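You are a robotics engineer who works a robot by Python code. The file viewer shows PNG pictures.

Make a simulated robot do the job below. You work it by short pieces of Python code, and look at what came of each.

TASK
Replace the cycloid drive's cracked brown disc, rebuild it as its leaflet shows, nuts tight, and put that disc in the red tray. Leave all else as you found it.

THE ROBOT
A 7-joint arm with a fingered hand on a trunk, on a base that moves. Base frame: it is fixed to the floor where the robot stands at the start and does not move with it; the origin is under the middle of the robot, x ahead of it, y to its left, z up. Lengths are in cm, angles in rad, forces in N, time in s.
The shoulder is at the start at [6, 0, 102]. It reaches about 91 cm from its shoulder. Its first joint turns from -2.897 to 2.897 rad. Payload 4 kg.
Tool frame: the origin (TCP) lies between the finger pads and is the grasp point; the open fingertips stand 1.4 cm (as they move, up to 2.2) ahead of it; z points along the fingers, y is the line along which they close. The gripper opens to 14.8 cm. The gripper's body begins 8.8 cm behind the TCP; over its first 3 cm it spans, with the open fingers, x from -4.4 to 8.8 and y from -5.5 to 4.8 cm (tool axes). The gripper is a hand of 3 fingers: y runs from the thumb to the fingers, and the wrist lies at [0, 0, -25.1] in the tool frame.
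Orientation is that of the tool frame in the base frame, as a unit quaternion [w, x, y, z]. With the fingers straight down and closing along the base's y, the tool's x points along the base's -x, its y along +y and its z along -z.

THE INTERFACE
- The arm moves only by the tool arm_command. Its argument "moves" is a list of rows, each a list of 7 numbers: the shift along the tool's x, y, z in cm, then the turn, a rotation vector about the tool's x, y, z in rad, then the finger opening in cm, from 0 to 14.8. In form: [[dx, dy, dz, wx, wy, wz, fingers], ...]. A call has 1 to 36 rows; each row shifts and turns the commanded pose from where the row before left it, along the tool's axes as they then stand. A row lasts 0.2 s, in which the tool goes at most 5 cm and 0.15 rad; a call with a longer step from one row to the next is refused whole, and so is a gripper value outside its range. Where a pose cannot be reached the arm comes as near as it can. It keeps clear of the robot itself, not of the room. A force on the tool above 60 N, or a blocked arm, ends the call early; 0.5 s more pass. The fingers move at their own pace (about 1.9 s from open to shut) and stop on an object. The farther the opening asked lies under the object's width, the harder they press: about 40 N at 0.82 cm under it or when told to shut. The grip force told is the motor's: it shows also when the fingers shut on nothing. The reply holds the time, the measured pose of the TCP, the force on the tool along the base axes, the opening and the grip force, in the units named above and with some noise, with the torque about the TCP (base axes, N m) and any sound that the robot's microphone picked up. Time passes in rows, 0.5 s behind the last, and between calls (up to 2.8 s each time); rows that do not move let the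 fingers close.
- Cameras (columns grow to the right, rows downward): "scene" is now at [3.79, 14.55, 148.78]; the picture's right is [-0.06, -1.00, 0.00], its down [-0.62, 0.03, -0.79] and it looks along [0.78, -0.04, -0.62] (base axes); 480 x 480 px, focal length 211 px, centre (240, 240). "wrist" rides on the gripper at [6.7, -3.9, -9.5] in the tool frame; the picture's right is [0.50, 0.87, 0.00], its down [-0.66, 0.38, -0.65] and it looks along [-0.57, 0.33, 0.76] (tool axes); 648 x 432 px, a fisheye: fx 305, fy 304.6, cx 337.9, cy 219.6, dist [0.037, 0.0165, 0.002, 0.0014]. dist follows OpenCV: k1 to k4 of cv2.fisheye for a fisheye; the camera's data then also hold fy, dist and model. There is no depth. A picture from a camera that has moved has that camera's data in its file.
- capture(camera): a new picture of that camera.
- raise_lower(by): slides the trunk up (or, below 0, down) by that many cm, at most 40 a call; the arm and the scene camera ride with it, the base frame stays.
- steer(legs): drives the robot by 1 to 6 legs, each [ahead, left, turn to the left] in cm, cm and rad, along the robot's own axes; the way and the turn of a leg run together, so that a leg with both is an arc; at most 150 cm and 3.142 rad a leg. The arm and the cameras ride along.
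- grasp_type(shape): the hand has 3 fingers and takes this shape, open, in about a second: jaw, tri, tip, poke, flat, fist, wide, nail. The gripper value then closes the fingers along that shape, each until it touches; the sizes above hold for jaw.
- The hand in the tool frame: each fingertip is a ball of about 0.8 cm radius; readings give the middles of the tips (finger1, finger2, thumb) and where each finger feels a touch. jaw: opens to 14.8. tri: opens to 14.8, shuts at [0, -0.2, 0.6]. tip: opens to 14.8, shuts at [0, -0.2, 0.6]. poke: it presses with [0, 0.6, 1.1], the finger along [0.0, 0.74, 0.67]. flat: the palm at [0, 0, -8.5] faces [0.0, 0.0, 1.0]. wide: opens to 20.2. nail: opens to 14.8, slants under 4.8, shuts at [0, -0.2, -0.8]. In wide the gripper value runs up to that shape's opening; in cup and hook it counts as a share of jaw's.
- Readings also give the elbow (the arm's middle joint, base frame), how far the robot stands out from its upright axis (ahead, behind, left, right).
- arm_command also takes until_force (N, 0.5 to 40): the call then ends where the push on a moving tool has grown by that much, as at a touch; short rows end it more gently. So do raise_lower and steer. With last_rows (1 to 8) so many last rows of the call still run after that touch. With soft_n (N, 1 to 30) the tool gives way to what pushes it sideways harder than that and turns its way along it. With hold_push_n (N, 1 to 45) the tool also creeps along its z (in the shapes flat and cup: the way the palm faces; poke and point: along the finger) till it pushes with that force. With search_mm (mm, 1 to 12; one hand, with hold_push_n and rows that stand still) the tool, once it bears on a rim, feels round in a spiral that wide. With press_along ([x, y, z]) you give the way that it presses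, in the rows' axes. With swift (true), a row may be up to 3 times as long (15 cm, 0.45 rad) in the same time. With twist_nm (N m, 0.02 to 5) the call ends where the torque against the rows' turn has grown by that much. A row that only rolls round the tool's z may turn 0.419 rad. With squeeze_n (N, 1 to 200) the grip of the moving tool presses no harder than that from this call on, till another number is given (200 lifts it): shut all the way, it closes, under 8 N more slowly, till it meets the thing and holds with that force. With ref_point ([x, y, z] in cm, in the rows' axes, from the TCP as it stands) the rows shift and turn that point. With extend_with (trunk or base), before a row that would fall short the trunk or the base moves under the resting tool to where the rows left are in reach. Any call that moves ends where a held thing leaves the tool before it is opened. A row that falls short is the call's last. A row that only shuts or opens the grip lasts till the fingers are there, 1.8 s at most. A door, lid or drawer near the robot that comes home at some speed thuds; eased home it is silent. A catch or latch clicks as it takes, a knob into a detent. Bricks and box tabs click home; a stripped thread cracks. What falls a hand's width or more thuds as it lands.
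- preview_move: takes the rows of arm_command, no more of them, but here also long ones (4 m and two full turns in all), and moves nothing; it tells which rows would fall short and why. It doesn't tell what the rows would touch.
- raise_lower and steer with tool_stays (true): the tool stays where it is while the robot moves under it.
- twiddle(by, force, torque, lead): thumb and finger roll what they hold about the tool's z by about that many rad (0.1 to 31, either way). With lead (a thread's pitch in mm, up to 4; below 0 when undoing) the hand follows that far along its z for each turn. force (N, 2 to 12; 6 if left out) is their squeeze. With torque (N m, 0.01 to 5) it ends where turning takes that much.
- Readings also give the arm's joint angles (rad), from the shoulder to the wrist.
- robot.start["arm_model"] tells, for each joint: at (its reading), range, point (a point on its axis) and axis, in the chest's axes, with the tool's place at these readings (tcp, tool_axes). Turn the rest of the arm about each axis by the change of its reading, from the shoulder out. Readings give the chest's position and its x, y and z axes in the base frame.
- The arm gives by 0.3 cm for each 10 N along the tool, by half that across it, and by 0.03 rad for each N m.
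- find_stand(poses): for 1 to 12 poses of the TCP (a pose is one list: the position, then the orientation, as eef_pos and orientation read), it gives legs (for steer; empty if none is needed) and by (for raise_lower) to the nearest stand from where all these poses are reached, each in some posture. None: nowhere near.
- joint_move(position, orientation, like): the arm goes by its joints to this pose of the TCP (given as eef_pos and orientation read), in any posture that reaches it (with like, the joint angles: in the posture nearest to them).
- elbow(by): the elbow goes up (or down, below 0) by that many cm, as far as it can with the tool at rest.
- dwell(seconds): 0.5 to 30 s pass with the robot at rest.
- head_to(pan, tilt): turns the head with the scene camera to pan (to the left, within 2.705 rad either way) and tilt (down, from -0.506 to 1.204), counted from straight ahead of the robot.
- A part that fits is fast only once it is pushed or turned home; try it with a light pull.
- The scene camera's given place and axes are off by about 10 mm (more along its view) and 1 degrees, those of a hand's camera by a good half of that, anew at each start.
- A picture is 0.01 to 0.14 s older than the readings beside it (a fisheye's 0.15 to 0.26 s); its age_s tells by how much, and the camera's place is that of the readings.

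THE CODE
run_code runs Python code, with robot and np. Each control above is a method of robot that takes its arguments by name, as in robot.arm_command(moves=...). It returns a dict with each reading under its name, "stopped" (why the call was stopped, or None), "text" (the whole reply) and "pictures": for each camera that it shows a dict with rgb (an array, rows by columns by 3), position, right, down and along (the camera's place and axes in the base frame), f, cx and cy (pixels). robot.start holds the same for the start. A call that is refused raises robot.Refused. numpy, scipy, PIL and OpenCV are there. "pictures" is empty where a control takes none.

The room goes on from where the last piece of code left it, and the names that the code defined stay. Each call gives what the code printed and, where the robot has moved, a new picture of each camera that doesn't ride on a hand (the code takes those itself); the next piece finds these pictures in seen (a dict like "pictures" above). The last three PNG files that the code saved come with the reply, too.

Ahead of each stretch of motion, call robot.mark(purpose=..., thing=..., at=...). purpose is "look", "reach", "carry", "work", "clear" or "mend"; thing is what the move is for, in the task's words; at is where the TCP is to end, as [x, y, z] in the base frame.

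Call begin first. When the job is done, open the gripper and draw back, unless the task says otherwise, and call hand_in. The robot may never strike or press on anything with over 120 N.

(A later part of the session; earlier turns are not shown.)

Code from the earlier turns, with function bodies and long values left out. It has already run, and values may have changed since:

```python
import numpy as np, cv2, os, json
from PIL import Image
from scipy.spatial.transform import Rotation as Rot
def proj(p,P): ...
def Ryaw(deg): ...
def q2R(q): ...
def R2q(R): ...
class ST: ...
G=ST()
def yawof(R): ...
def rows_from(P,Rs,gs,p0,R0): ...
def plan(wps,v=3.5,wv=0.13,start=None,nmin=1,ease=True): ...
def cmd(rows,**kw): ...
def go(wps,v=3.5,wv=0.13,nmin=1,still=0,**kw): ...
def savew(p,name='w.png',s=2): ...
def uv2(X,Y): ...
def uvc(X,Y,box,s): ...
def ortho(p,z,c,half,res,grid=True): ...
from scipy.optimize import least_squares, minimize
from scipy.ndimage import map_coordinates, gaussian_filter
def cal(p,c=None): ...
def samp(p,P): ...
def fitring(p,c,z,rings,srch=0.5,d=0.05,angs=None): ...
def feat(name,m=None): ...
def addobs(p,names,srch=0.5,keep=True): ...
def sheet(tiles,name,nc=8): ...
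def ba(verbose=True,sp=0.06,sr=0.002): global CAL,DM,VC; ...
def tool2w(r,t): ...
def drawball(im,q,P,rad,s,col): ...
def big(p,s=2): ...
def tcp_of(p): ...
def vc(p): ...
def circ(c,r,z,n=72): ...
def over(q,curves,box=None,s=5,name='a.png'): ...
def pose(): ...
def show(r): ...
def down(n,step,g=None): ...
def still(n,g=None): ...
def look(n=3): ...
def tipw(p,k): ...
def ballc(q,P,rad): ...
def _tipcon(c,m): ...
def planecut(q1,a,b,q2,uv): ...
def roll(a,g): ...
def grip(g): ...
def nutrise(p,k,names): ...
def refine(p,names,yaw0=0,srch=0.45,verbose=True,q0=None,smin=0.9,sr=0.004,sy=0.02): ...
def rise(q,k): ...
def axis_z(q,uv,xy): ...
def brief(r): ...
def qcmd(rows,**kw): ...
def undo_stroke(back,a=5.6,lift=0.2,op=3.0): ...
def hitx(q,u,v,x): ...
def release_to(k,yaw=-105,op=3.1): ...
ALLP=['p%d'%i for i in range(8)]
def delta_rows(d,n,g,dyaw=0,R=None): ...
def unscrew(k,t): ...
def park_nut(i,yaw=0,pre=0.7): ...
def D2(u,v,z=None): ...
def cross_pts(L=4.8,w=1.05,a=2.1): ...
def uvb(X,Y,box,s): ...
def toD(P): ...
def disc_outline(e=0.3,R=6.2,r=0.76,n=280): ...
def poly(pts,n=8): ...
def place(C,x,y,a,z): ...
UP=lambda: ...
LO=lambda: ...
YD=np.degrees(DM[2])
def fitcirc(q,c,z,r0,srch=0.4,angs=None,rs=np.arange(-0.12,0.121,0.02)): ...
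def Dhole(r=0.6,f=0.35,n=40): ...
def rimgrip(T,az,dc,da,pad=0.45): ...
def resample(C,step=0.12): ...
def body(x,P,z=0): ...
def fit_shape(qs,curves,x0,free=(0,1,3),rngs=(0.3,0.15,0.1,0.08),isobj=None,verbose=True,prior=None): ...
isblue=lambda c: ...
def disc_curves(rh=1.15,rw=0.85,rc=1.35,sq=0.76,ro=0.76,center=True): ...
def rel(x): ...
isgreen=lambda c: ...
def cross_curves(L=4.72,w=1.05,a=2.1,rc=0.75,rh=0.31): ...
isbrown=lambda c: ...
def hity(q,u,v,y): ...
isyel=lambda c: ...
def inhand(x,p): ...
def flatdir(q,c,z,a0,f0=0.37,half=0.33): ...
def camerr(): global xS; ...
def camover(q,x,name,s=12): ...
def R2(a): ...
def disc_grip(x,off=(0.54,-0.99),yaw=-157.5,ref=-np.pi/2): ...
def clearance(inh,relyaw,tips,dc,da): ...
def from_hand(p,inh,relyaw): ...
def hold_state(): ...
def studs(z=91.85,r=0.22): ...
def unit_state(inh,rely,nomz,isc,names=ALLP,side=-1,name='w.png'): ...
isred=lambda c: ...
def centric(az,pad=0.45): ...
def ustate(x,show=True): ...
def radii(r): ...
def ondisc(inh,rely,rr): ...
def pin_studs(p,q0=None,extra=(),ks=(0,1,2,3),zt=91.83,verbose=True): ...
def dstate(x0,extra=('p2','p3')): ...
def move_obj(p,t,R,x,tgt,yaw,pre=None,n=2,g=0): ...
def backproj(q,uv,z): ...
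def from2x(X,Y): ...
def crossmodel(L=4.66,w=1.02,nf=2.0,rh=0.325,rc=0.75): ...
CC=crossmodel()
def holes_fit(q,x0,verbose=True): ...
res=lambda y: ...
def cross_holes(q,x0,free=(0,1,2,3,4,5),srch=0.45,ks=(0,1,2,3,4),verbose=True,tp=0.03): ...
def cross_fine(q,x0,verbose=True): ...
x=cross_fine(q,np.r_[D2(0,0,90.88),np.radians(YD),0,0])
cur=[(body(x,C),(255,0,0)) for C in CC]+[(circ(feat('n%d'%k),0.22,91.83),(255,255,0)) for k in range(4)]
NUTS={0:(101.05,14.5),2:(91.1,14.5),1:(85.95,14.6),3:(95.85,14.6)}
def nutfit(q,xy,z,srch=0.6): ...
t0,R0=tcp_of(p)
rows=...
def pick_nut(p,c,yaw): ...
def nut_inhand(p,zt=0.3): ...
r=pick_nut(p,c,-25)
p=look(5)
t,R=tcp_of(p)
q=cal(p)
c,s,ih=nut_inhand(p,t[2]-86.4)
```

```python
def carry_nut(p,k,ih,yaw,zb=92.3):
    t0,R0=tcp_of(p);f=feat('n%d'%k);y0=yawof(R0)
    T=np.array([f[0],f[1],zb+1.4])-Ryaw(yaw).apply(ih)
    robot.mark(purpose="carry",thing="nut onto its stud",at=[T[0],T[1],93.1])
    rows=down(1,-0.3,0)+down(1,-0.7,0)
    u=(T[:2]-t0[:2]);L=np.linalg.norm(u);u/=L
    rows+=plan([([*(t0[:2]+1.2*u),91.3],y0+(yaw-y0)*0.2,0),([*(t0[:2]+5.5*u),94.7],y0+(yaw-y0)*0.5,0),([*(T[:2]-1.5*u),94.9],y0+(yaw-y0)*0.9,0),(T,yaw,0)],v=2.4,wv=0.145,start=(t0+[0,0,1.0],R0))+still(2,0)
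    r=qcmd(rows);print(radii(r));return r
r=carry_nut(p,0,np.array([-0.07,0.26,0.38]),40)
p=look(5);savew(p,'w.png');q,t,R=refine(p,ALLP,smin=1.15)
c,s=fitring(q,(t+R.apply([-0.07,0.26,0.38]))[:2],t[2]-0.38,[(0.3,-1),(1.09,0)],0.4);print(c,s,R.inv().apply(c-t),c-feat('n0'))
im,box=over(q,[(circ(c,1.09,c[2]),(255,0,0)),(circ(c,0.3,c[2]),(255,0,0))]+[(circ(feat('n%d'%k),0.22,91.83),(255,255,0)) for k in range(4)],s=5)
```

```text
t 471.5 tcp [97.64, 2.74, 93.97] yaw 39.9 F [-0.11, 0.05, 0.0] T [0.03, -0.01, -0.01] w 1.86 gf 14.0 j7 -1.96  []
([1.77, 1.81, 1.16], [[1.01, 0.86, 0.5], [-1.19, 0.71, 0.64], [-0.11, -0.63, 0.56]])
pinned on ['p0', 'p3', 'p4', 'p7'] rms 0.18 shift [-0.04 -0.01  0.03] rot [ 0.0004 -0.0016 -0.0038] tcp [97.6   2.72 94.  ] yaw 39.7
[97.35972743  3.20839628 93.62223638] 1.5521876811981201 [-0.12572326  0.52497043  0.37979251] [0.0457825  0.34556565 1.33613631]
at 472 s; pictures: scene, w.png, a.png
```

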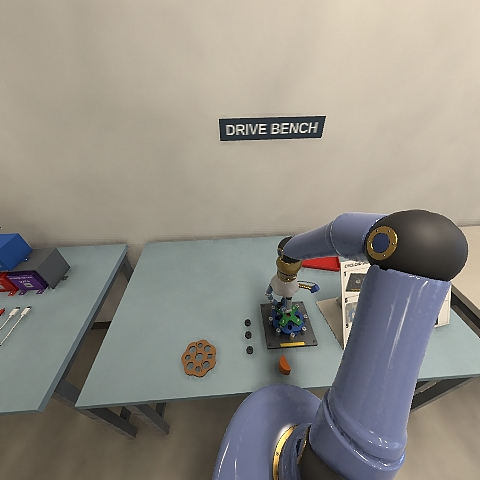

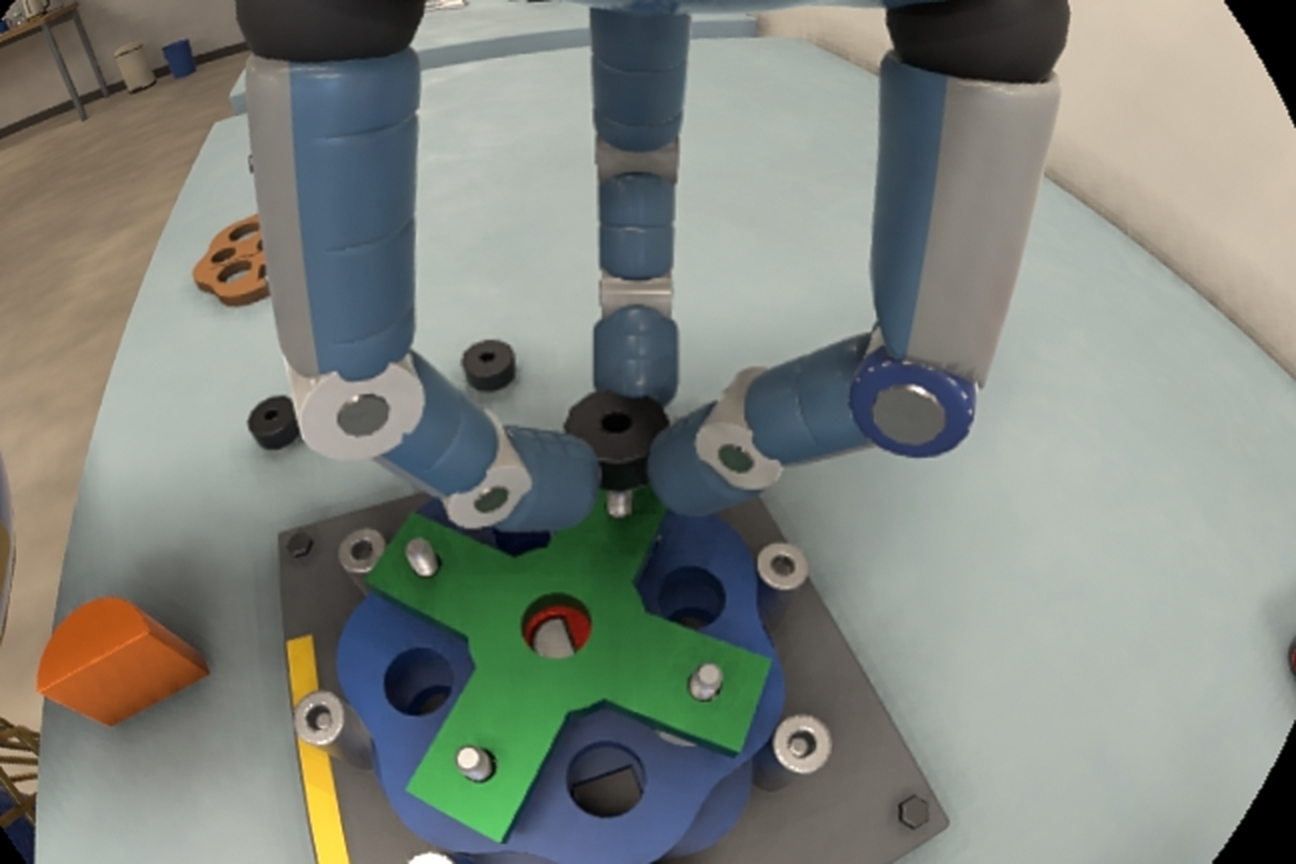

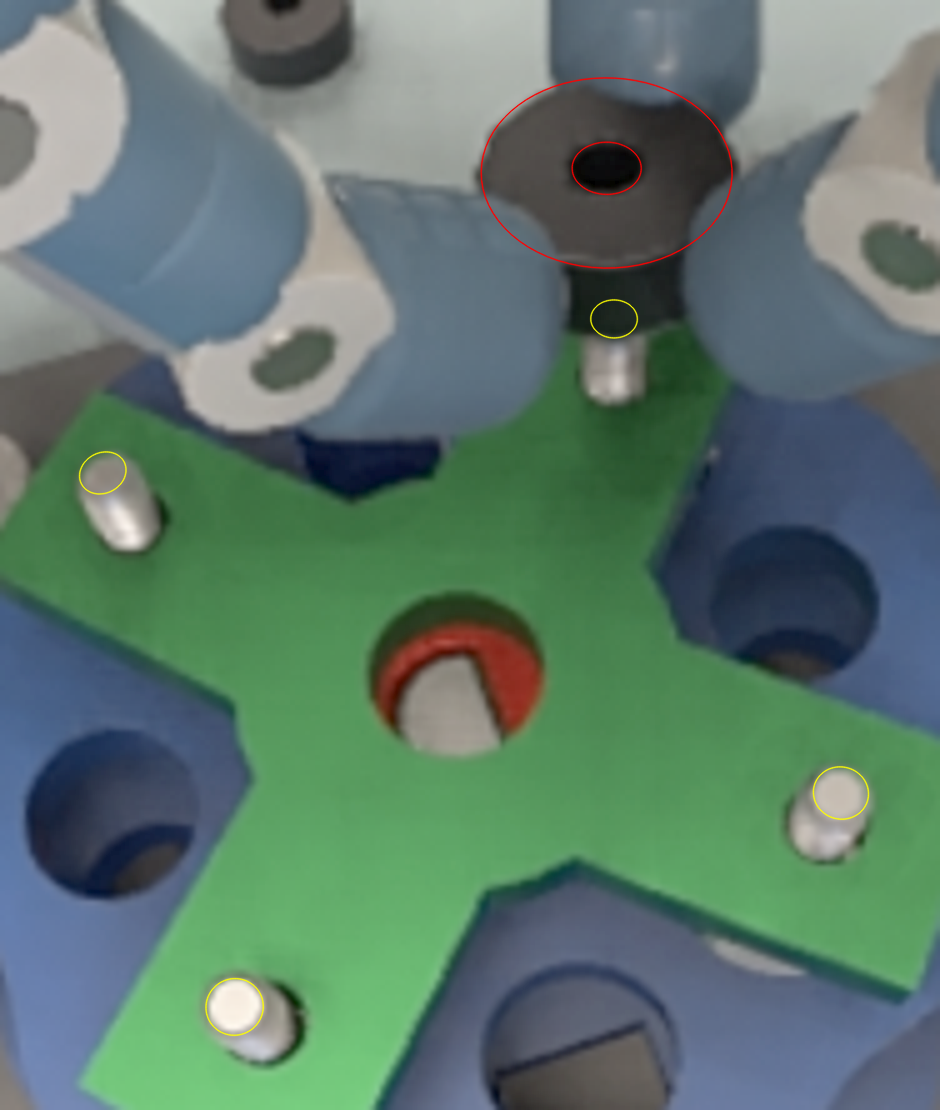

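```python
def nut_pose(q,x0,verbose=True,zprior=0.15,name='a.png'):
    """x: top centre, yaw(unused), tilt; from the outline of the top face, the hole and the lower edge"""
    x=np.array(x0,float);im=q['rgb'].astype(np.float32)
    a=np.linspace(0,2*np.pi,72,endpoint=False);U=np.c_[np.cos(a),np.sin(a)]
    def B(x,P,dz):
        Rb=Rot.from_rotvec([x[4],x[5],0]);return x[:3]+Rb.apply(np.c_[P,np.full(len(P),-dz)])
    rings=[(1.09,0.0),(0.29,0.0),(1.09,1.0)]
    for rng in (0.22,0.14,0.1,0.08):
        data=[]
        for i,(rr,dz) in enumerate(rings):
            o=np.arange(-rng-0.08,rng+0.081,0.01) if i!=1 else np.arange(-0.16,0.161,0.01)
            uv=proj(q,B(x,((rr+o)[None,:,None]*U[:,None]).reshape(-1,2),dz))
            v=np.stack([map_coordinates(im[...,k],[uv[:,1],uv[:,0]],order=3,mode='nearest') for k in range(3)],-1).reshape(len(U),len(o),3)
            ins=v[:,:3].mean(1);out=v[:,-3:].mean(1)
            fing=lambda c:(c[:,2]>1.18*c[:,0])&(c[:,2]>c[:,1])
            ok=(np.linalg.norm(ins-out,axis=1)>14)&~fing(ins)&(ins.max(1)<95)
            facing=((q['position']-x[:3])[:2]@U.T)>0
            if i==0: ok&=~fing(out)
            if i==2: ok&=facing&~fing(out)&(ins.max(1)<40)&(out.max(1)>50)
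            d=out-ins;s=((v-ins[:,None])*d[:,None]).sum(-1)/np.maximum((d*d).sum(1),1)[:,None]
            off=o[0]+0.01*(np.clip(1-s,0,1).sum(1)-0.5)
            u0=proj(q,B(x,rr*U,dz));ob=proj(q,B(x,(rr+off)[:,None]*U,dz));tt=proj(q,B(x,rr*U+0.03*np.c_[-U[:,1],U[:,0]],dz))-u0;nn=np.c_[tt[:,1],-tt[:,0]];nn/=np.linalg.norm(nn,axis=1)[:,None]
            data.append((rr,dz,ok,ob,nn))
        def res(y):
            xx=np.r_[y[:3],0,y[3:5]];out=[]
            for i,(rr,dz,ok,ob,nn) in enumerate(data):
                if ok.any(): out.append(((proj(q,B(xx,(rr+(y[5] if i==1 else y[6]))*U[ok],dz))-ob[ok])*nn[ok]).sum(1))
            return np.r_[np.concatenate(out),(y[2]-x0[2])/zprior*1.0,y[5]/0.05,y[6]/0.01,y[3:5]/0.3]
        o_=least_squares(res,np.r_[x[:3],x[4:],0,0],loss='cauchy',f_scale=0.7);y=o_.x;x=np.r_[y[:3],0,y[3:5]]
    mouth=B(x,np.zeros((1,2)),1.4)[0]
    if verbose: print('nut top',np.round(x[:3],2),'tilt',np.round(x[4:],3),'mouth',np.round(mouth,2),'n',[int(d[2].sum()) for d in data],'med %.2f'%np.median(abs(o_.fun)),np.round(y[5:],3))
    if name: over(q,[(B(x,np.vstack([rr*U,rr*U[:1]]),dz),(255,0,0)) for rr,dz in rings],s=10,name=name)
    return x,mouth
xn,mouth=nut_pose(q,np.r_[c,0,0,0]);print(mouth-feat('n0'),R.inv().apply(xn[:3]-t),R.inv().apply(mouth-t))
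```

```text
nut top [97.27  3.01 93.89] tilt [-0.046 -0.093] mouth [97.4   2.95 92.49] n [27, 33, 7] med 0.26 [0.028 0.002]
[0.09058084 0.08545957 0.20645754] [0.06480099 0.4281707  0.11676691] [0.00763278 0.29704788 1.5094401 ]
at 472 s; pictures: a.png
```

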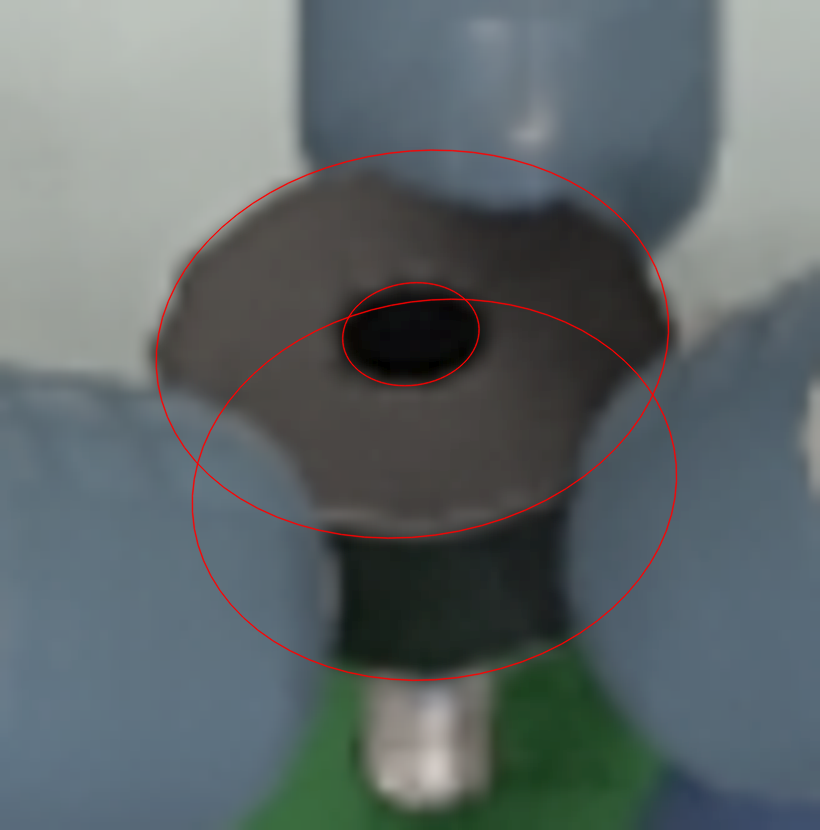

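```python
a_=np.linspace(0,2*np.pi,73);U=np.c_[np.cos(a_),np.sin(a_)]
def NB(x,rr,dz,U=U):
    Rb=Rot.from_rotvec([x[4],x[5],0]);return x[:3]+Rb.apply(np.c_[rr*U,np.full(len(U),-dz)])
im,box=over(q,[(NB(xn,rr,dz),(255,0,0)) for rr,dz in ((1.09,0),(0.29,0),(1.09,1.0))],s=10,name=None);print(box)
cv=lambda P:np.array([[647.5-((X+.5)/10+box[0]),431.5-((Y+.5)/10+box[1])] for X,Y in P])
top=cv([(153,355),(185,268),(265,205),(350,174),(640,240),(676,328),(330,522),(410,530),(550,505)])
hole=cv([(345,340),(483,328),(413,293),(413,378)]);low=cv([(345,662),(425,675),(565,640)])
aa=np.linspace(0,2*np.pi,721);UU=np.c_[np.cos(aa),np.sin(aa)]
def sd(x,rr,dz,P):
    C=proj(q,NB(x,rr,dz,UU));cc=C.mean(0);d=np.linalg.norm(P[:,None]-C[None],axis=2);j=d.argmin(1)
    T=C[(j+1)%720]-C[(j-1)%720];N=np.c_[T[:,1],-T[:,0]];N/=np.linalg.norm(N,axis=1)[:,None];return ((P-C[j])*N).sum(1)
for zp in (0.2,0.35,0.5):
    res=lambda y:np.r_[sd(np.r_[y[:2],t[2]-zp,0,y[2:4]],y[4],0,top),sd(np.r_[y[:2],t[2]-zp,0,y[2:4]],y[5],0,hole),sd(np.r_[y[:2],t[2]-zp,0,y[2:4]],y[4],y[6],low),(y[6]-1.0)/0.05]
    o=least_squares(res,[c[0],c[1],0,0,1.09,0.29,1.0],diff_step=1e-5);y=o.x;xx=np.r_[y[:2],t[2]-zp,0,y[2:4]];m=NB(xx,0,1.4)[0]
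    print(zp,np.round(y,3),'rms %.2f'%np.sqrt(np.mean(o.fun**2)),'mouth-stud',np.round(m-feat('n0'),2),'in hand',np.round(R.inv().apply(xx[:3]-t),2),np.round(R.inv().apply(m-t),2))
```

```text
(267, 178, 349, 261)
0.2 [ 9.7318e+01  3.0650e+00 -8.7000e-02 -3.0000e-02  1.1070e+00  2.8200e-01
  9.5900e-01] rms 0.41 mouth-stud [0.05 0.08 0.12] in hand [-0.    0.44  0.2 ] [0.04 0.32 1.59]
0.35 [ 9.7363e+01  3.1850e+00 -9.0000e-02 -2.8000e-02  1.1260e+00  2.8700e-01
  9.6500e-01] rms 0.38 mouth-stud [ 0.09  0.2  -0.03] in hand [-0.11  0.5   0.35] [-0.06  0.38  1.74]
0.5 [ 9.7408e+01  3.3050e+00 -9.3000e-02 -2.6000e-02  1.1460e+00  2.9200e-01
  9.7000e-01] rms 0.35 mouth-stud [ 0.13  0.31 -0.18] in hand [-0.22  0.57  0.5 ] [-0.17  0.45  1.89]
at 472 s; pictures: none, as the robot has not moved
```

```python
r=qcmd(delta_rows([-0.06,-0.13,-0.2],2,0,0,R=R)+down(11,0.1,0),until_force=4);print(radii(r))
p=look(5);savew(p,'w.png');q,t,R=refine(p,ALLP,smin=1.15)
c,s=fitring(q,feat('n0')[:2],t[2]-0.25,[(0.3,-1),(1.09,0)],0.4);print(c,s,R.inv().apply(c-t),c-feat('n0'))
im,box=over(q,[(circ(c,1.09,c[2]),(255,0,0)),(circ(c,0.3,c[2]),(255,0,0)),(circ(feat('n0'),0.3,90.88),(255,255,0))],s=10)
```

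```text
t 474.0 tcp [97.61, 2.4, 93.11] yaw 39.9 F [0.6, -0.6, -0.7] T [-0.02, -0.01, 0.04] w 1.75 gf 14.1 j7 -1.951 stopped in row 10: the force on the tool changed by as much as was asked; the commanded pose now lies on the row's line, as far along as the tool got []
([1.77, 1.78, 1.29], [[1.06, 0.84, 0.47], [-1.16, 0.73, 0.52], [-0.1, -0.69, 0.49]])
pinned on ['p0', 'p3', 'p4', 'p7'] rms 0.08 shift [-0.08  0.08 -0.09] rot [ 0.0006 -0.0012 -0.0053] tcp [97.53  2.48 93.02] yaw 39.6
[97.25062415  2.73701503 92.77401947] 1.552243709564209 [0.05758861 0.37579463 0.24912767] [-0.06332078 -0.1258156   0.4879194 ]
at 474 s; pictures: scene, w.png, a.png
```

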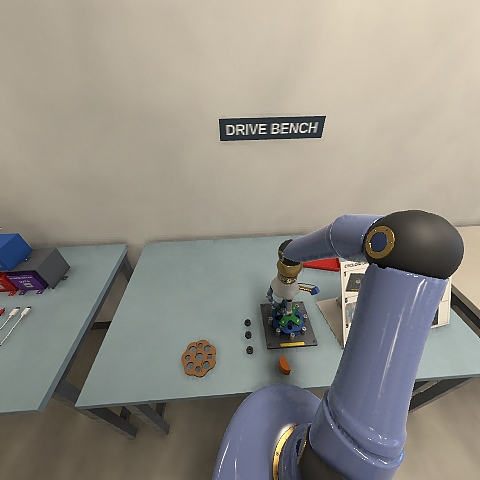

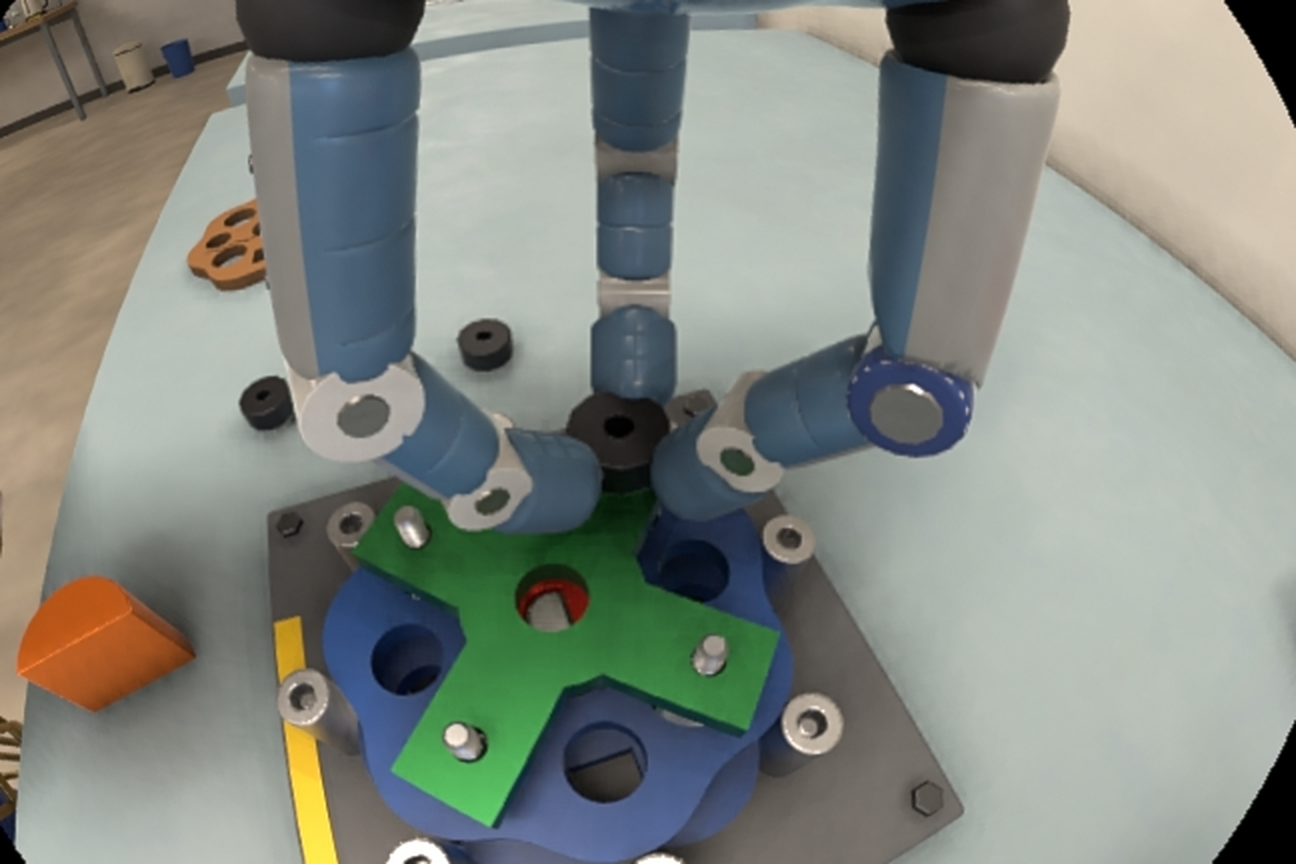

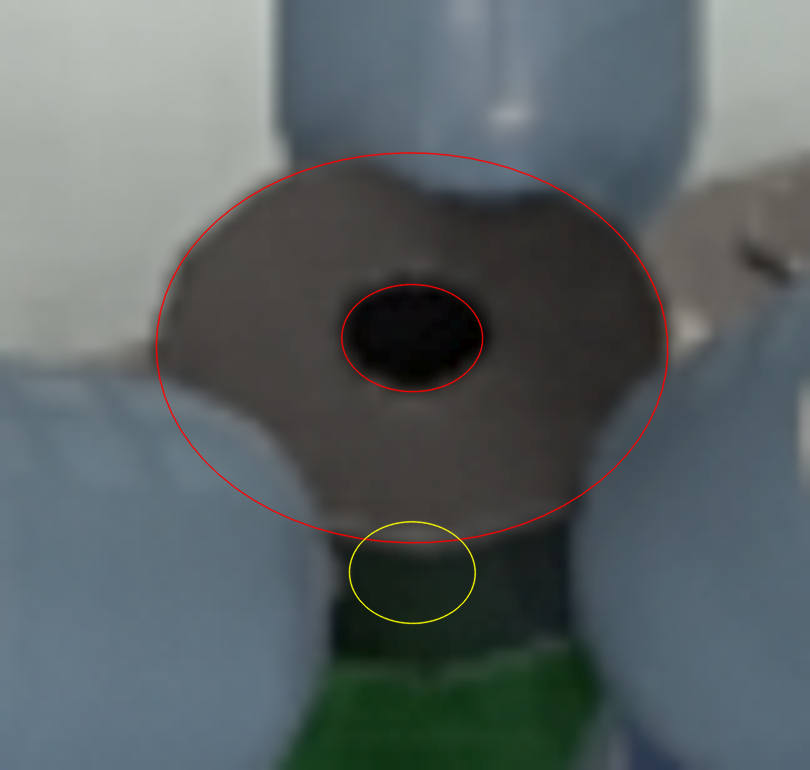

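```python
rise(q,0)
f=feat('n0');robot.mark(purpose="work",thing="screw the nut down tight",at=[f[0],f[1],92.6])
d=np.array([f[0],f[1],92.93])-t
a=G.r['joint angles'][6]+2.88;A=5.72
rows=grip(3.1)+delta_rows(d,1,3.1,R=R)+roll(-a,3.1)+still(1,3.1)+grip(0)+down(1,0.12,0)+still(1,0)
r=qcmd(rows,squeeze_n=14);print(radii(r))
r=qcmd(roll(A,0)+still(2,0),twist_nm=0.15);print(radii(r))
p=look(5);savew(p,'w.png');q,t,R=refine(p,ALLP,smin=1.15);rise(q,0);print(t-f)
```

```text
nut 0 rise 0.32 side [-0.01  0.01]
t 477.6 tcp [97.42, 2.96, 93.0] yaw 93.4 F [-0.2, 0.6, -0.4] T [0.0, 0.02, 0.01] w 1.96 gf 10.2 j7 -2.721  []
([1.77, 1.57, 1.62], [[0.99, 0.61, 0.42], [-0.86, 0.49, 0.62], [0.01, -1.01, 0.47]])
t 481.3 tcp [97.36, 2.8, 93.0] yaw 125.5 F [-0.62, -1.42, -0.12] T [-0.01, 0.03, 0.0] w 1.96 gf 13.2 j7 2.176  []
([1.73, 1.52, 1.62], [[1.0, 0.55, 0.62], [-0.88, 0.48, 0.41], [-0.02, -1.09, 0.51]])
pinned on ['p0', 'p1', 'p4', 'p6', 'p7'] rms 0.22 shift [-0.05  0.13 -0.11] rot [-0.0012 -0.0009 -0.0045] tcp [97.32  2.93 92.89] yaw 125.3
nut 0 rise 0.31 side [-0. -0.]
[0.00119802 0.06922462 0.59980854]
at 481 s; pictures: scene, w.png
```

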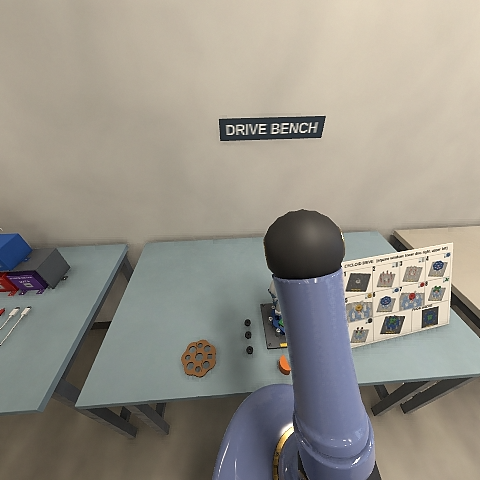

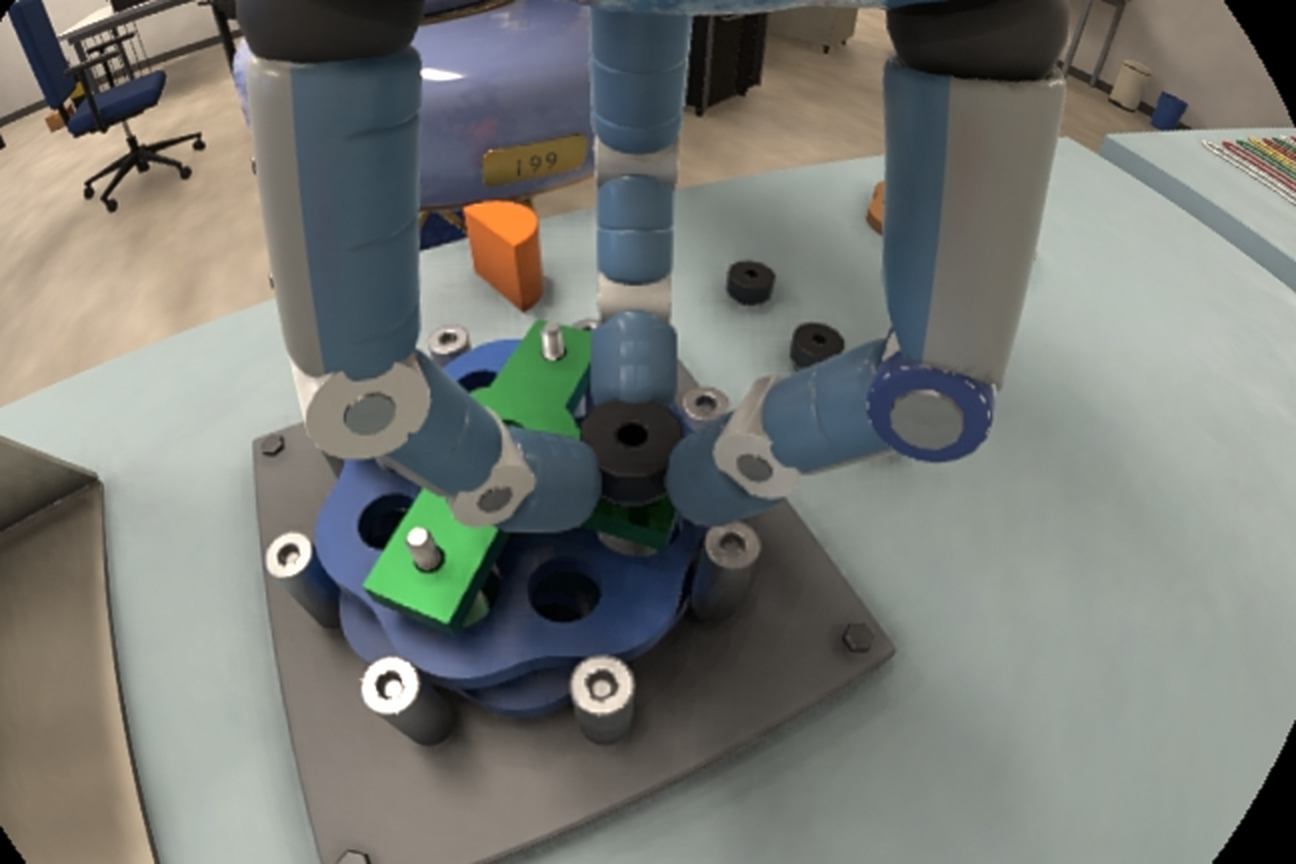

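```python
print([l for l in G.r['text'].split('\n') if 'allow' in l])
rows=grip(3.0)+down(1,0.05,3.0)+roll(-A,3.0)+grip(0)+down(1,0.2,0)+still(2,0)
r=qcmd(rows);print(radii(r))
p=look(5);q,t,R=refine(p,ALLP,smin=1.15);rise(q,0);print(t-f)
```

```text
["joints allow a turn about the tool's z of: [1.396, -6.283]"]
t 487.4 tcp [97.44, 2.98, 92.68] yaw 93.1 F [-0.39, -1.5, 1.77] T [-0.01, -0.02, -0.01] w 1.7 gf 14.5 j7 -2.717  []
([1.73, 1.57, 1.48], [[1.15, 0.56, 0.56], [-0.88, 0.48, 0.46], [-0.01, -1.01, 0.57]])
pinned on ['p0', 'p5', 'p6', 'p7'] rms 0.19 shift [-0.07 -0.03 -0.01] rot [ 0.0004  0.0009 -0.0042] tcp [97.38  2.95 92.67] yaw 92.9
nut 0 rise 0.22 side [0. 0.]
[0.06176226 0.09049231 0.37959088]
at 487 s; pictures: scene
```

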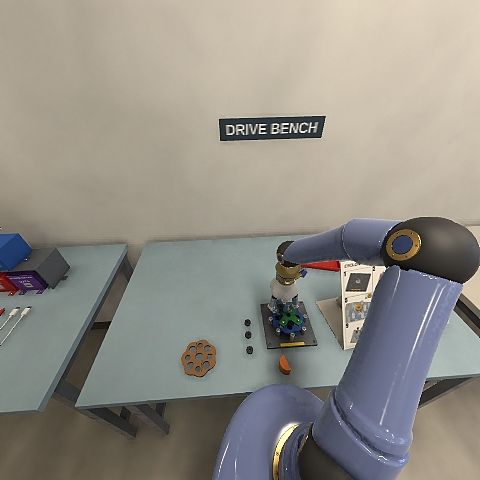

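```python
r=qcmd(roll(A,0)+still(1,0),twist_nm=0.15);print(radii(r))
p=look(5);savew(p,'w.png');q,t,R=refine(p,ALLP,smin=1.15);rise(q,0);print(t-f)
```

```text
t 490.8 tcp [97.35, 2.98, 92.61] yaw 125.5 F [-0.7, 1.9, 0.3] T [0.0, -0.01, -0.01] w 1.74 gf 9.9 j7 2.157  []
([1.73, 1.66, 1.57], [[0.98, 0.54, 0.52], [-0.99, 0.44, 0.5], [-0.03, -1.12, 0.67]])
pinned on ['p0', 'p1', 'p4', 'p6', 'p7'] rms 0.25 shift [-0.05 -0.05  0.05] rot [-0.0024 -0.0003 -0.001 ] tcp [97.31  2.93 92.66] yaw 125.5
nut 0 rise 0.21 side [0. 0.]
[-0.00855159  0.06669439  0.37098002]
at 491 s; pictures: scene, w.png
```

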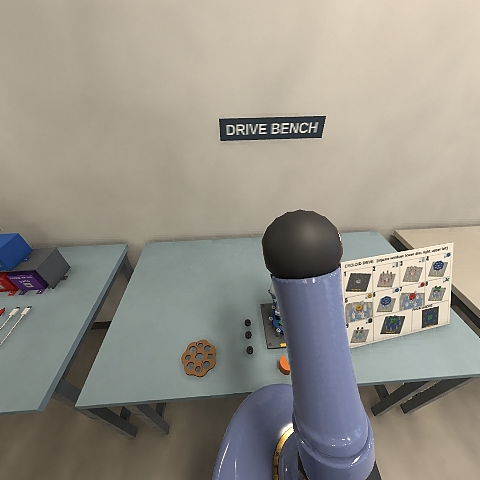

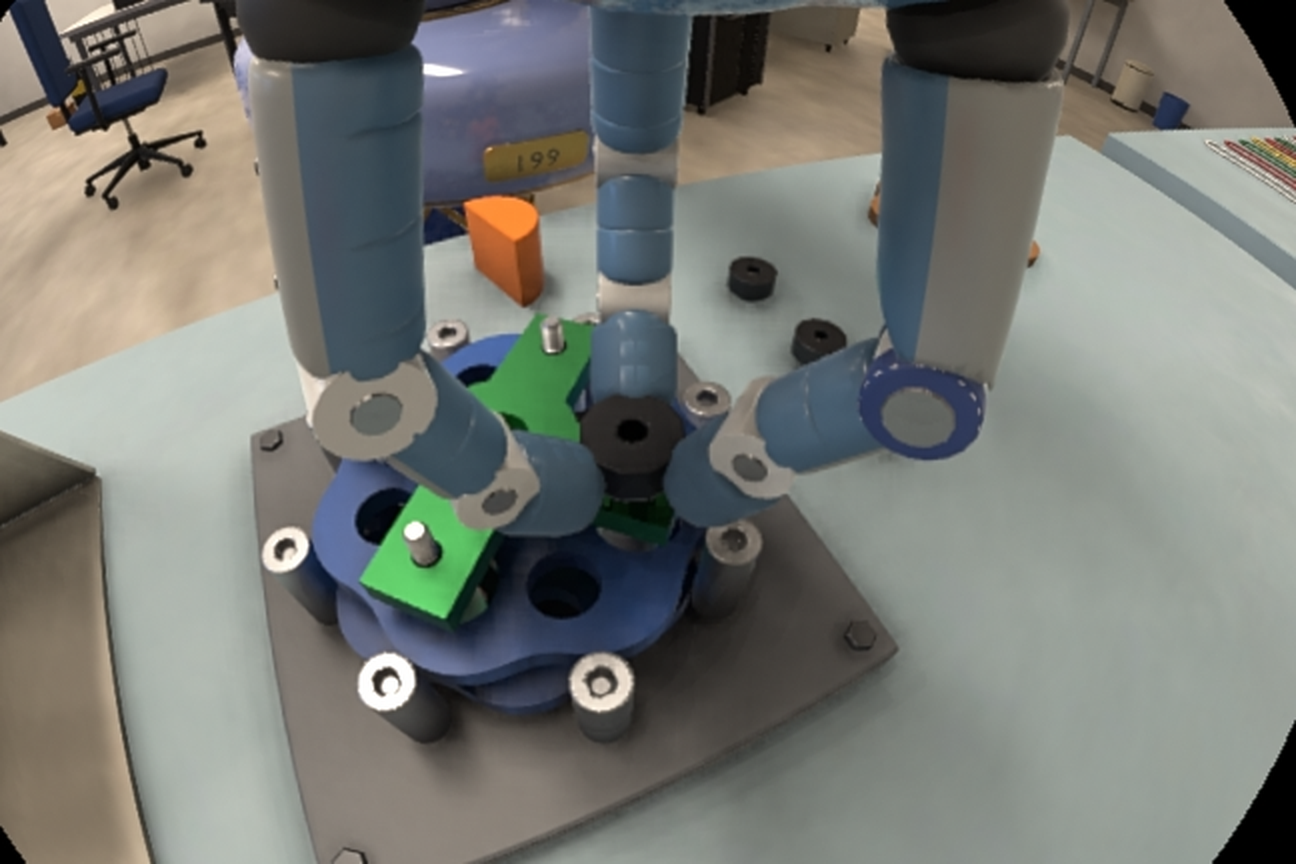

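```python
def stroke(back=A,fwd=A,dz=0.04,tw=0.15,op=3.0,**kw):
    qcmd(grip(op)+(down(1,dz,op) if dz else [])+roll(-back,op)+grip(0),**kw)
    r=qcmd(roll(fwd,0)+still(1,0),twist_nm=tw);return r
for i in range(2):
    r=stroke();print(radii(r))
    p=look(5);savew(p,'w.png');q,t,R=refine(p,ALLP,smin=1.15);rise(q,0);print(t-f)
    if r['stopped']: break
```

```text
t 496.3 tcp [97.2, 2.75, 92.72] yaw 93.3 F [-0.1, 0.1, -1.0] T [0.0, 0.03, 0.04] w 1.83 gf 9.7 j7 -2.714  []
t 499.6 tcp [97.31, 2.84, 92.55] yaw 125.3 F [-1.7, -3.5, -0.7] T [-0.05, -0.02, 0.03] w 1.75 gf 13.7 j7 2.159  []
([1.69, 1.67, 1.59], [[0.97, 0.69, 0.55], [-0.92, 0.68, 0.56], [0.05, -1.05, 0.57]])
pinned on ['p0', 'p1', 'p4', 'p6', 'p7'] rms 0.26 shift [ 0.01  0.03 -0.02] rot [-0.0027 -0.0009  0.0498] tcp [97.32  2.88 92.53] yaw 128.2
nut 0 rise 0.12 side [-0. -0.]
[0.00299967 0.01268784 0.24715201]
t 505.1 tcp [97.49, 2.85, 92.72] yaw 93.4 F [-0.5, 0.4, 0.1] T [-0.02, -0.01, 0.04] w 1.86 gf 9.7 j7 -2.712  []
t 508.4 tcp [97.38, 2.87, 92.49] yaw 125.4 F [-0.7, -1.5, 0.7] T [-0.04, 0.04, 0.03] w 1.92 gf 14.0 j7 2.149  []
([1.62, 1.54, 1.61], [[0.97, 0.57, 0.64], [-0.88, 0.5, 0.66], [-0.01, -1.01, 0.45]])
pinned on ['p0', 'p1', 'p4', 'p6', 'p7'] rms 0.24 shift [-0.12  0.01 -0.03] rot [-0.0033 -0.0037  0.0816] tcp [97.26  2.88 92.46] yaw 130.1
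nut 0 rise 0.06 side [0.   0.01]
[-0.05285966  0.01557107  0.16897689]
at 508 s; pictures: scene, w.png
```

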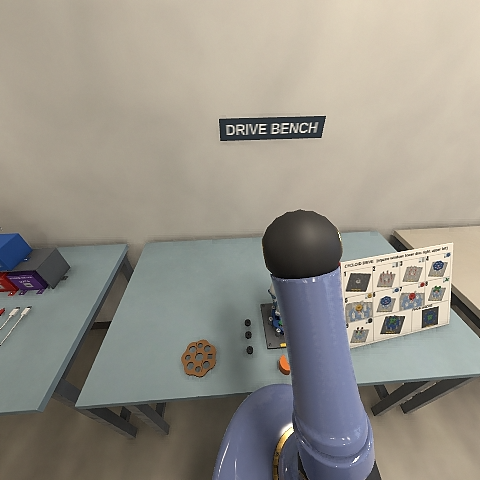

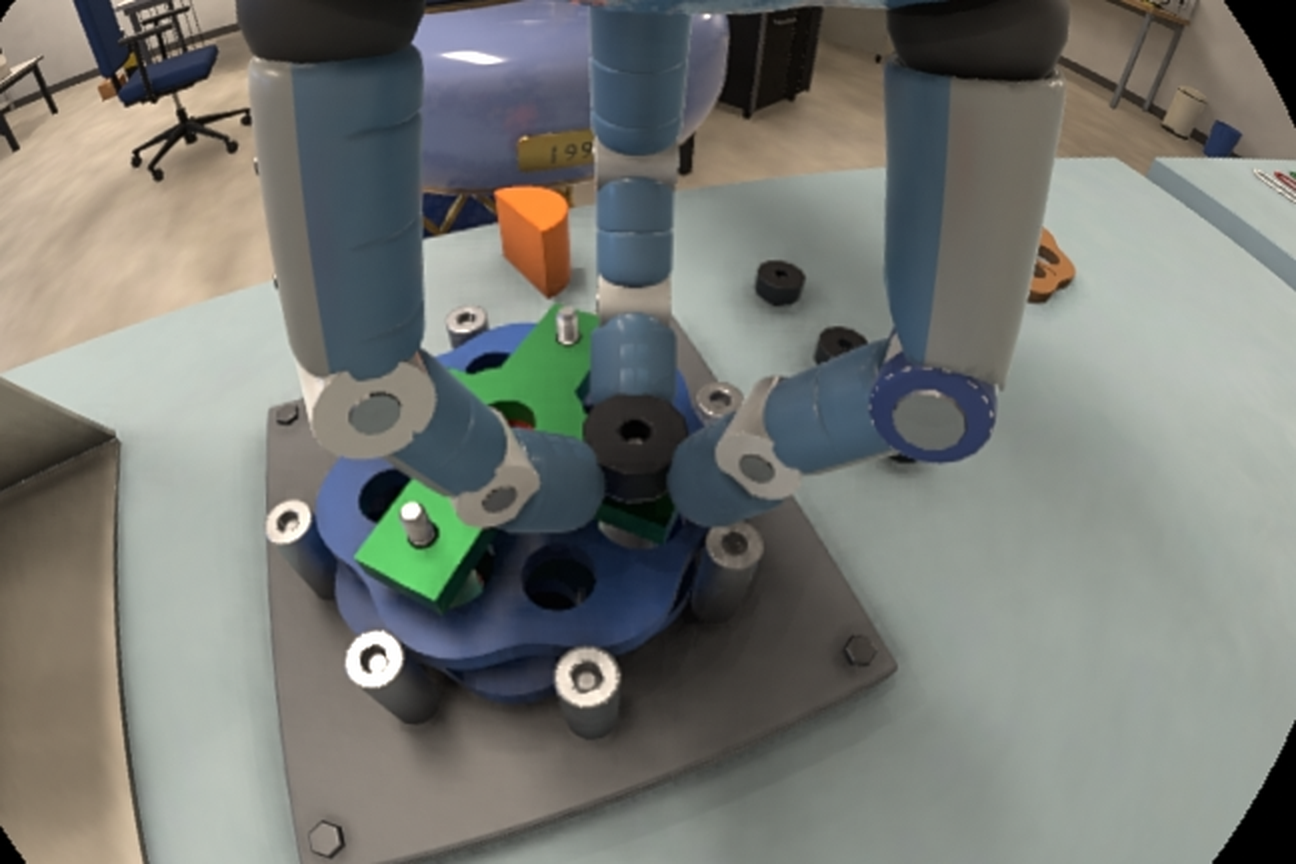

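```python
def slowroll(a,step=0.2): 
    n=int(np.ceil(abs(a)/step));return [[0,0,0,0,0,a/n,0]]*n
r=qcmd(slowroll(1.2,0.3)+still(2,0),twist_nm=0.15);print(radii(r))
print([l for l in G.r['text'].split('\n') if 'allow' in l])
if not r['stopped']:
    r=stroke(back=3.6,fwd=3.6,dz=0);print(radii(r))
p=look(5);savew(p,'w.png');q,t,R=refine(p,ALLP,smin=1.15);rise(q,0);print(t-f)
print(r['text'])
```

```text
t 510.0 tcp [97.4, 2.82, 92.58] yaw 56.6 F [0.59, 2.72, -0.09] T [0.0, -0.04, 0.01] w 1.82 gf 14.0 j7 3.011  []
([1.62, 1.54, 1.61], [[1.03, 0.57, 0.65], [-0.97, 0.52, 0.58], [0.04, -1.02, 0.53]])
["joints allow a turn about the tool's z of: [0.349, -6.283]"]
t 514.4 tcp [97.33, 2.93, 92.47] yaw -96.9 F [-2.0, 0.0, 0.1] T [0.04, 0.04, 0.03] w 1.8 gf 13.8 j7 -0.033  []
t 517.0 tcp [97.54, 2.62, 92.6] yaw 57.4 F [0.3, -3.7, 0.4] T [0.0, -0.01, 0.25] w 1.69 gf 13.9 j7 2.943 stopped in row 10: the torque grew by the amount asked; the commanded pose is now the measured one []
([1.6, 1.85, 1.37], [[1.17, 0.33, 0.49], [-1.0, 0.67, 0.47], [0.06, -0.91, 0.47]])
pinned on ['p0', 'p2', 'p4', 'p5', 'p7'] rms 0.25 shift [ 0.    0.12 -0.09] rot [ 0.0041  0.0052 -0.0007] tcp [97.54  2.73 92.51] yaw 57.4
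nut 0 rise 0.02 side [ 0.03 -0.  ]
[ 0.22577583 -0.1291349   0.22531954]
clock: 517.0
eef_pos: [97.73, 2.78, 92.62]
orientation: [0.002, -0.48, 0.877, -0.002]
force: [0.3, -3.7, 0.4]
torque: [0.0, -0.01, 0.25]
width: 1.69
gripper_force: 13.9
shape: tip
fingertips: [[1.58, 0.23, 0.53], [-1.53, 1.04, 0.49], [0.1, -1.37, 0.45]]
touch: [[1.17, 0.33, 0.49], [-1.0, 0.67, 0.47], [0.06, -0.91, 0.47]]
joint angles: [-0.819, 0.73, -1.093, 2.049, 0.853, 0.904, 2.943]
elbow: [76.28, 18.92, 135.83]
joints allow a turn about the tool's z of: [0.349, -6.283]
trunk travel left (down, up): [-55.2, 3.8]
robot x, y, heading: [51.56, 4.55, -0.011]
stands out: [51.7, 34.3, 32.8, 29.7]
chest position: [51.41, 4.51, 111.8]
chest axes: [[0.9999, -0.0108, -0.0002], [0.0108, 0.9999, 0.0002], [0.0002, -0.0002, 1.0]]
head pan, tilt: [-0.056, 0.667]
stopped in row 10: the torque grew by the amount asked; the commanded pose is now the measured one
at 517 s; pictures: scene, w.png
```

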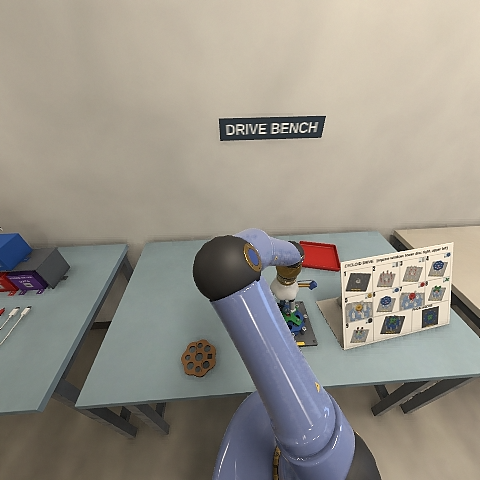

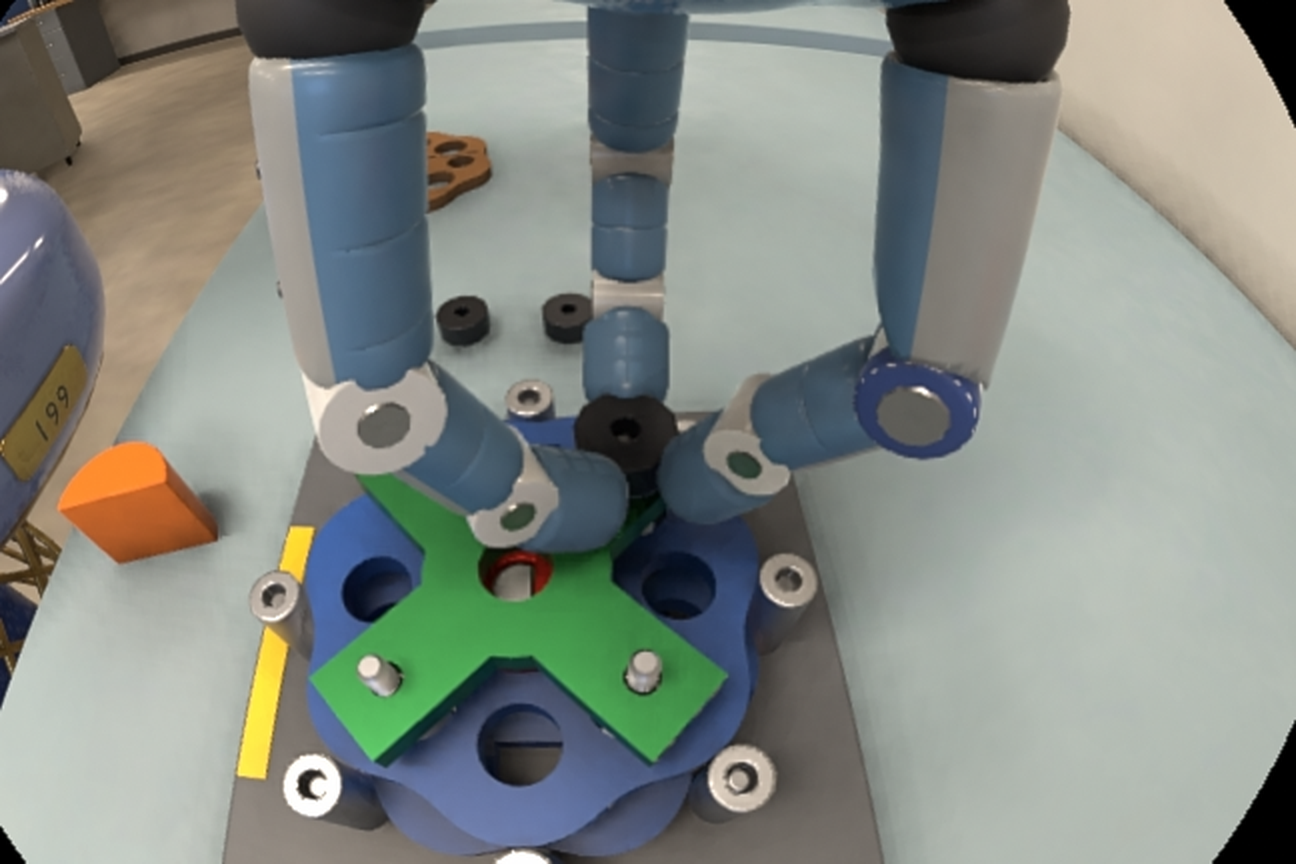

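```python
def nut_angle(q,c):
    """phase of the 12 corners from the visible outline"""
    im=q['rgb'].astype(np.float32);a=np.radians(np.arange(0,360,2.));U=np.c_[np.cos(a),np.sin(a)];o=np.arange(0.9,1.32,0.01)
    P=c[:2]+o[None,:,None]*U[:,None];uv=proj(q,np.c_[P.reshape(-1,2),np.full(P.size//2,c[2])])
    v=np.stack([map_coordinates(im[...,k],[uv[:,1],uv[:,0]],order=3) for k in range(3)],-1).reshape(len(U),len(o),3)
    ins=v[:,:3].mean(1);out=v[:,-3:].mean(1);ok=(np.linalg.norm(ins-out,axis=1)>30)&(ins.max(1)<95)&(np.abs(ins[:,2]-ins[:,0])<14)
    d=out-ins;s=((v-ins[:,None])*d[:,None]).sum(-1)/np.maximum((d*d).sum(1),1)[:,None];rr=o[0]+0.01*(np.clip(1-s,0,1).sum(1)-0.5)
    ok&=(rr>1.0)&(rr<1.2)
    Am=np.c_[np.ones(len(a)),np.cos(a),np.sin(a),np.cos(2*a),np.sin(2*a),np.cos(12*a),np.sin(12*a)][ok];co=np.linalg.lstsq(np.vstack([Am,0.5*np.eye(7)[1:5]]),np.r_[rr[ok],np.zeros(4)],rcond=None)[0]
    return round(float(np.degrees(np.arctan2(co[6],co[5]))/12),1),round(float(np.hypot(co[5],co[6])),3),int(ok.sum())
c,s=fitring(q,f[:2],f[2],[(0.3,-1),(1.09,0)],0.3);print(nut_angle(q,c));im0=ortho(q,f[2],f[:2],1.6,0.008,False)
r=qcmd(slowroll(0.24,0.06)+still(3,0),twist_nm=0.2);print(radii(r))
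p=look(5);savew(p,'w.png');q,t,R=refine(p,ALLP,smin=1.15);rise(q,0)
c,s=fitring(q,f[:2],f[2],[(0.3,-1),(1.09,0)],0.3);print(nut_angle(q,c));im1=ortho(q,f[2],f[:2],1.6,0.008,False)
Image.fromarray((255*(np.hstack([im0,im1])/255.)**0.6).astype(np.uint8)).save('a.png')
```

```text
(-10.7, 0.014, 132)
t 518.7 tcp [97.62, 2.29, 92.72] yaw 42.9 F [5.51, -15.97, 1.09] T [-0.01, -0.06, 0.01] w 1.34 gf 14.2 j7 3.011  []
([1.26, 1.19, 0.88], [[0.79, 0.19, 0.37], [-0.59, -0.41, 0.45], [-0.11, -0.43, 0.43]])
pinned on ['p0', 'p3', 'p4', 'p7'] rms 0.14 shift [ 0.   -0.12 -0.06] rot [-0.001  -0.001  -0.0038] tcp [97.62  2.17 92.66] yaw 42.7
nut 0 rise -0.00 side [-0.02  0.01]
(0.4, 0.004, 101)
at 519 s; pictures: scene, w.png, a.png
```

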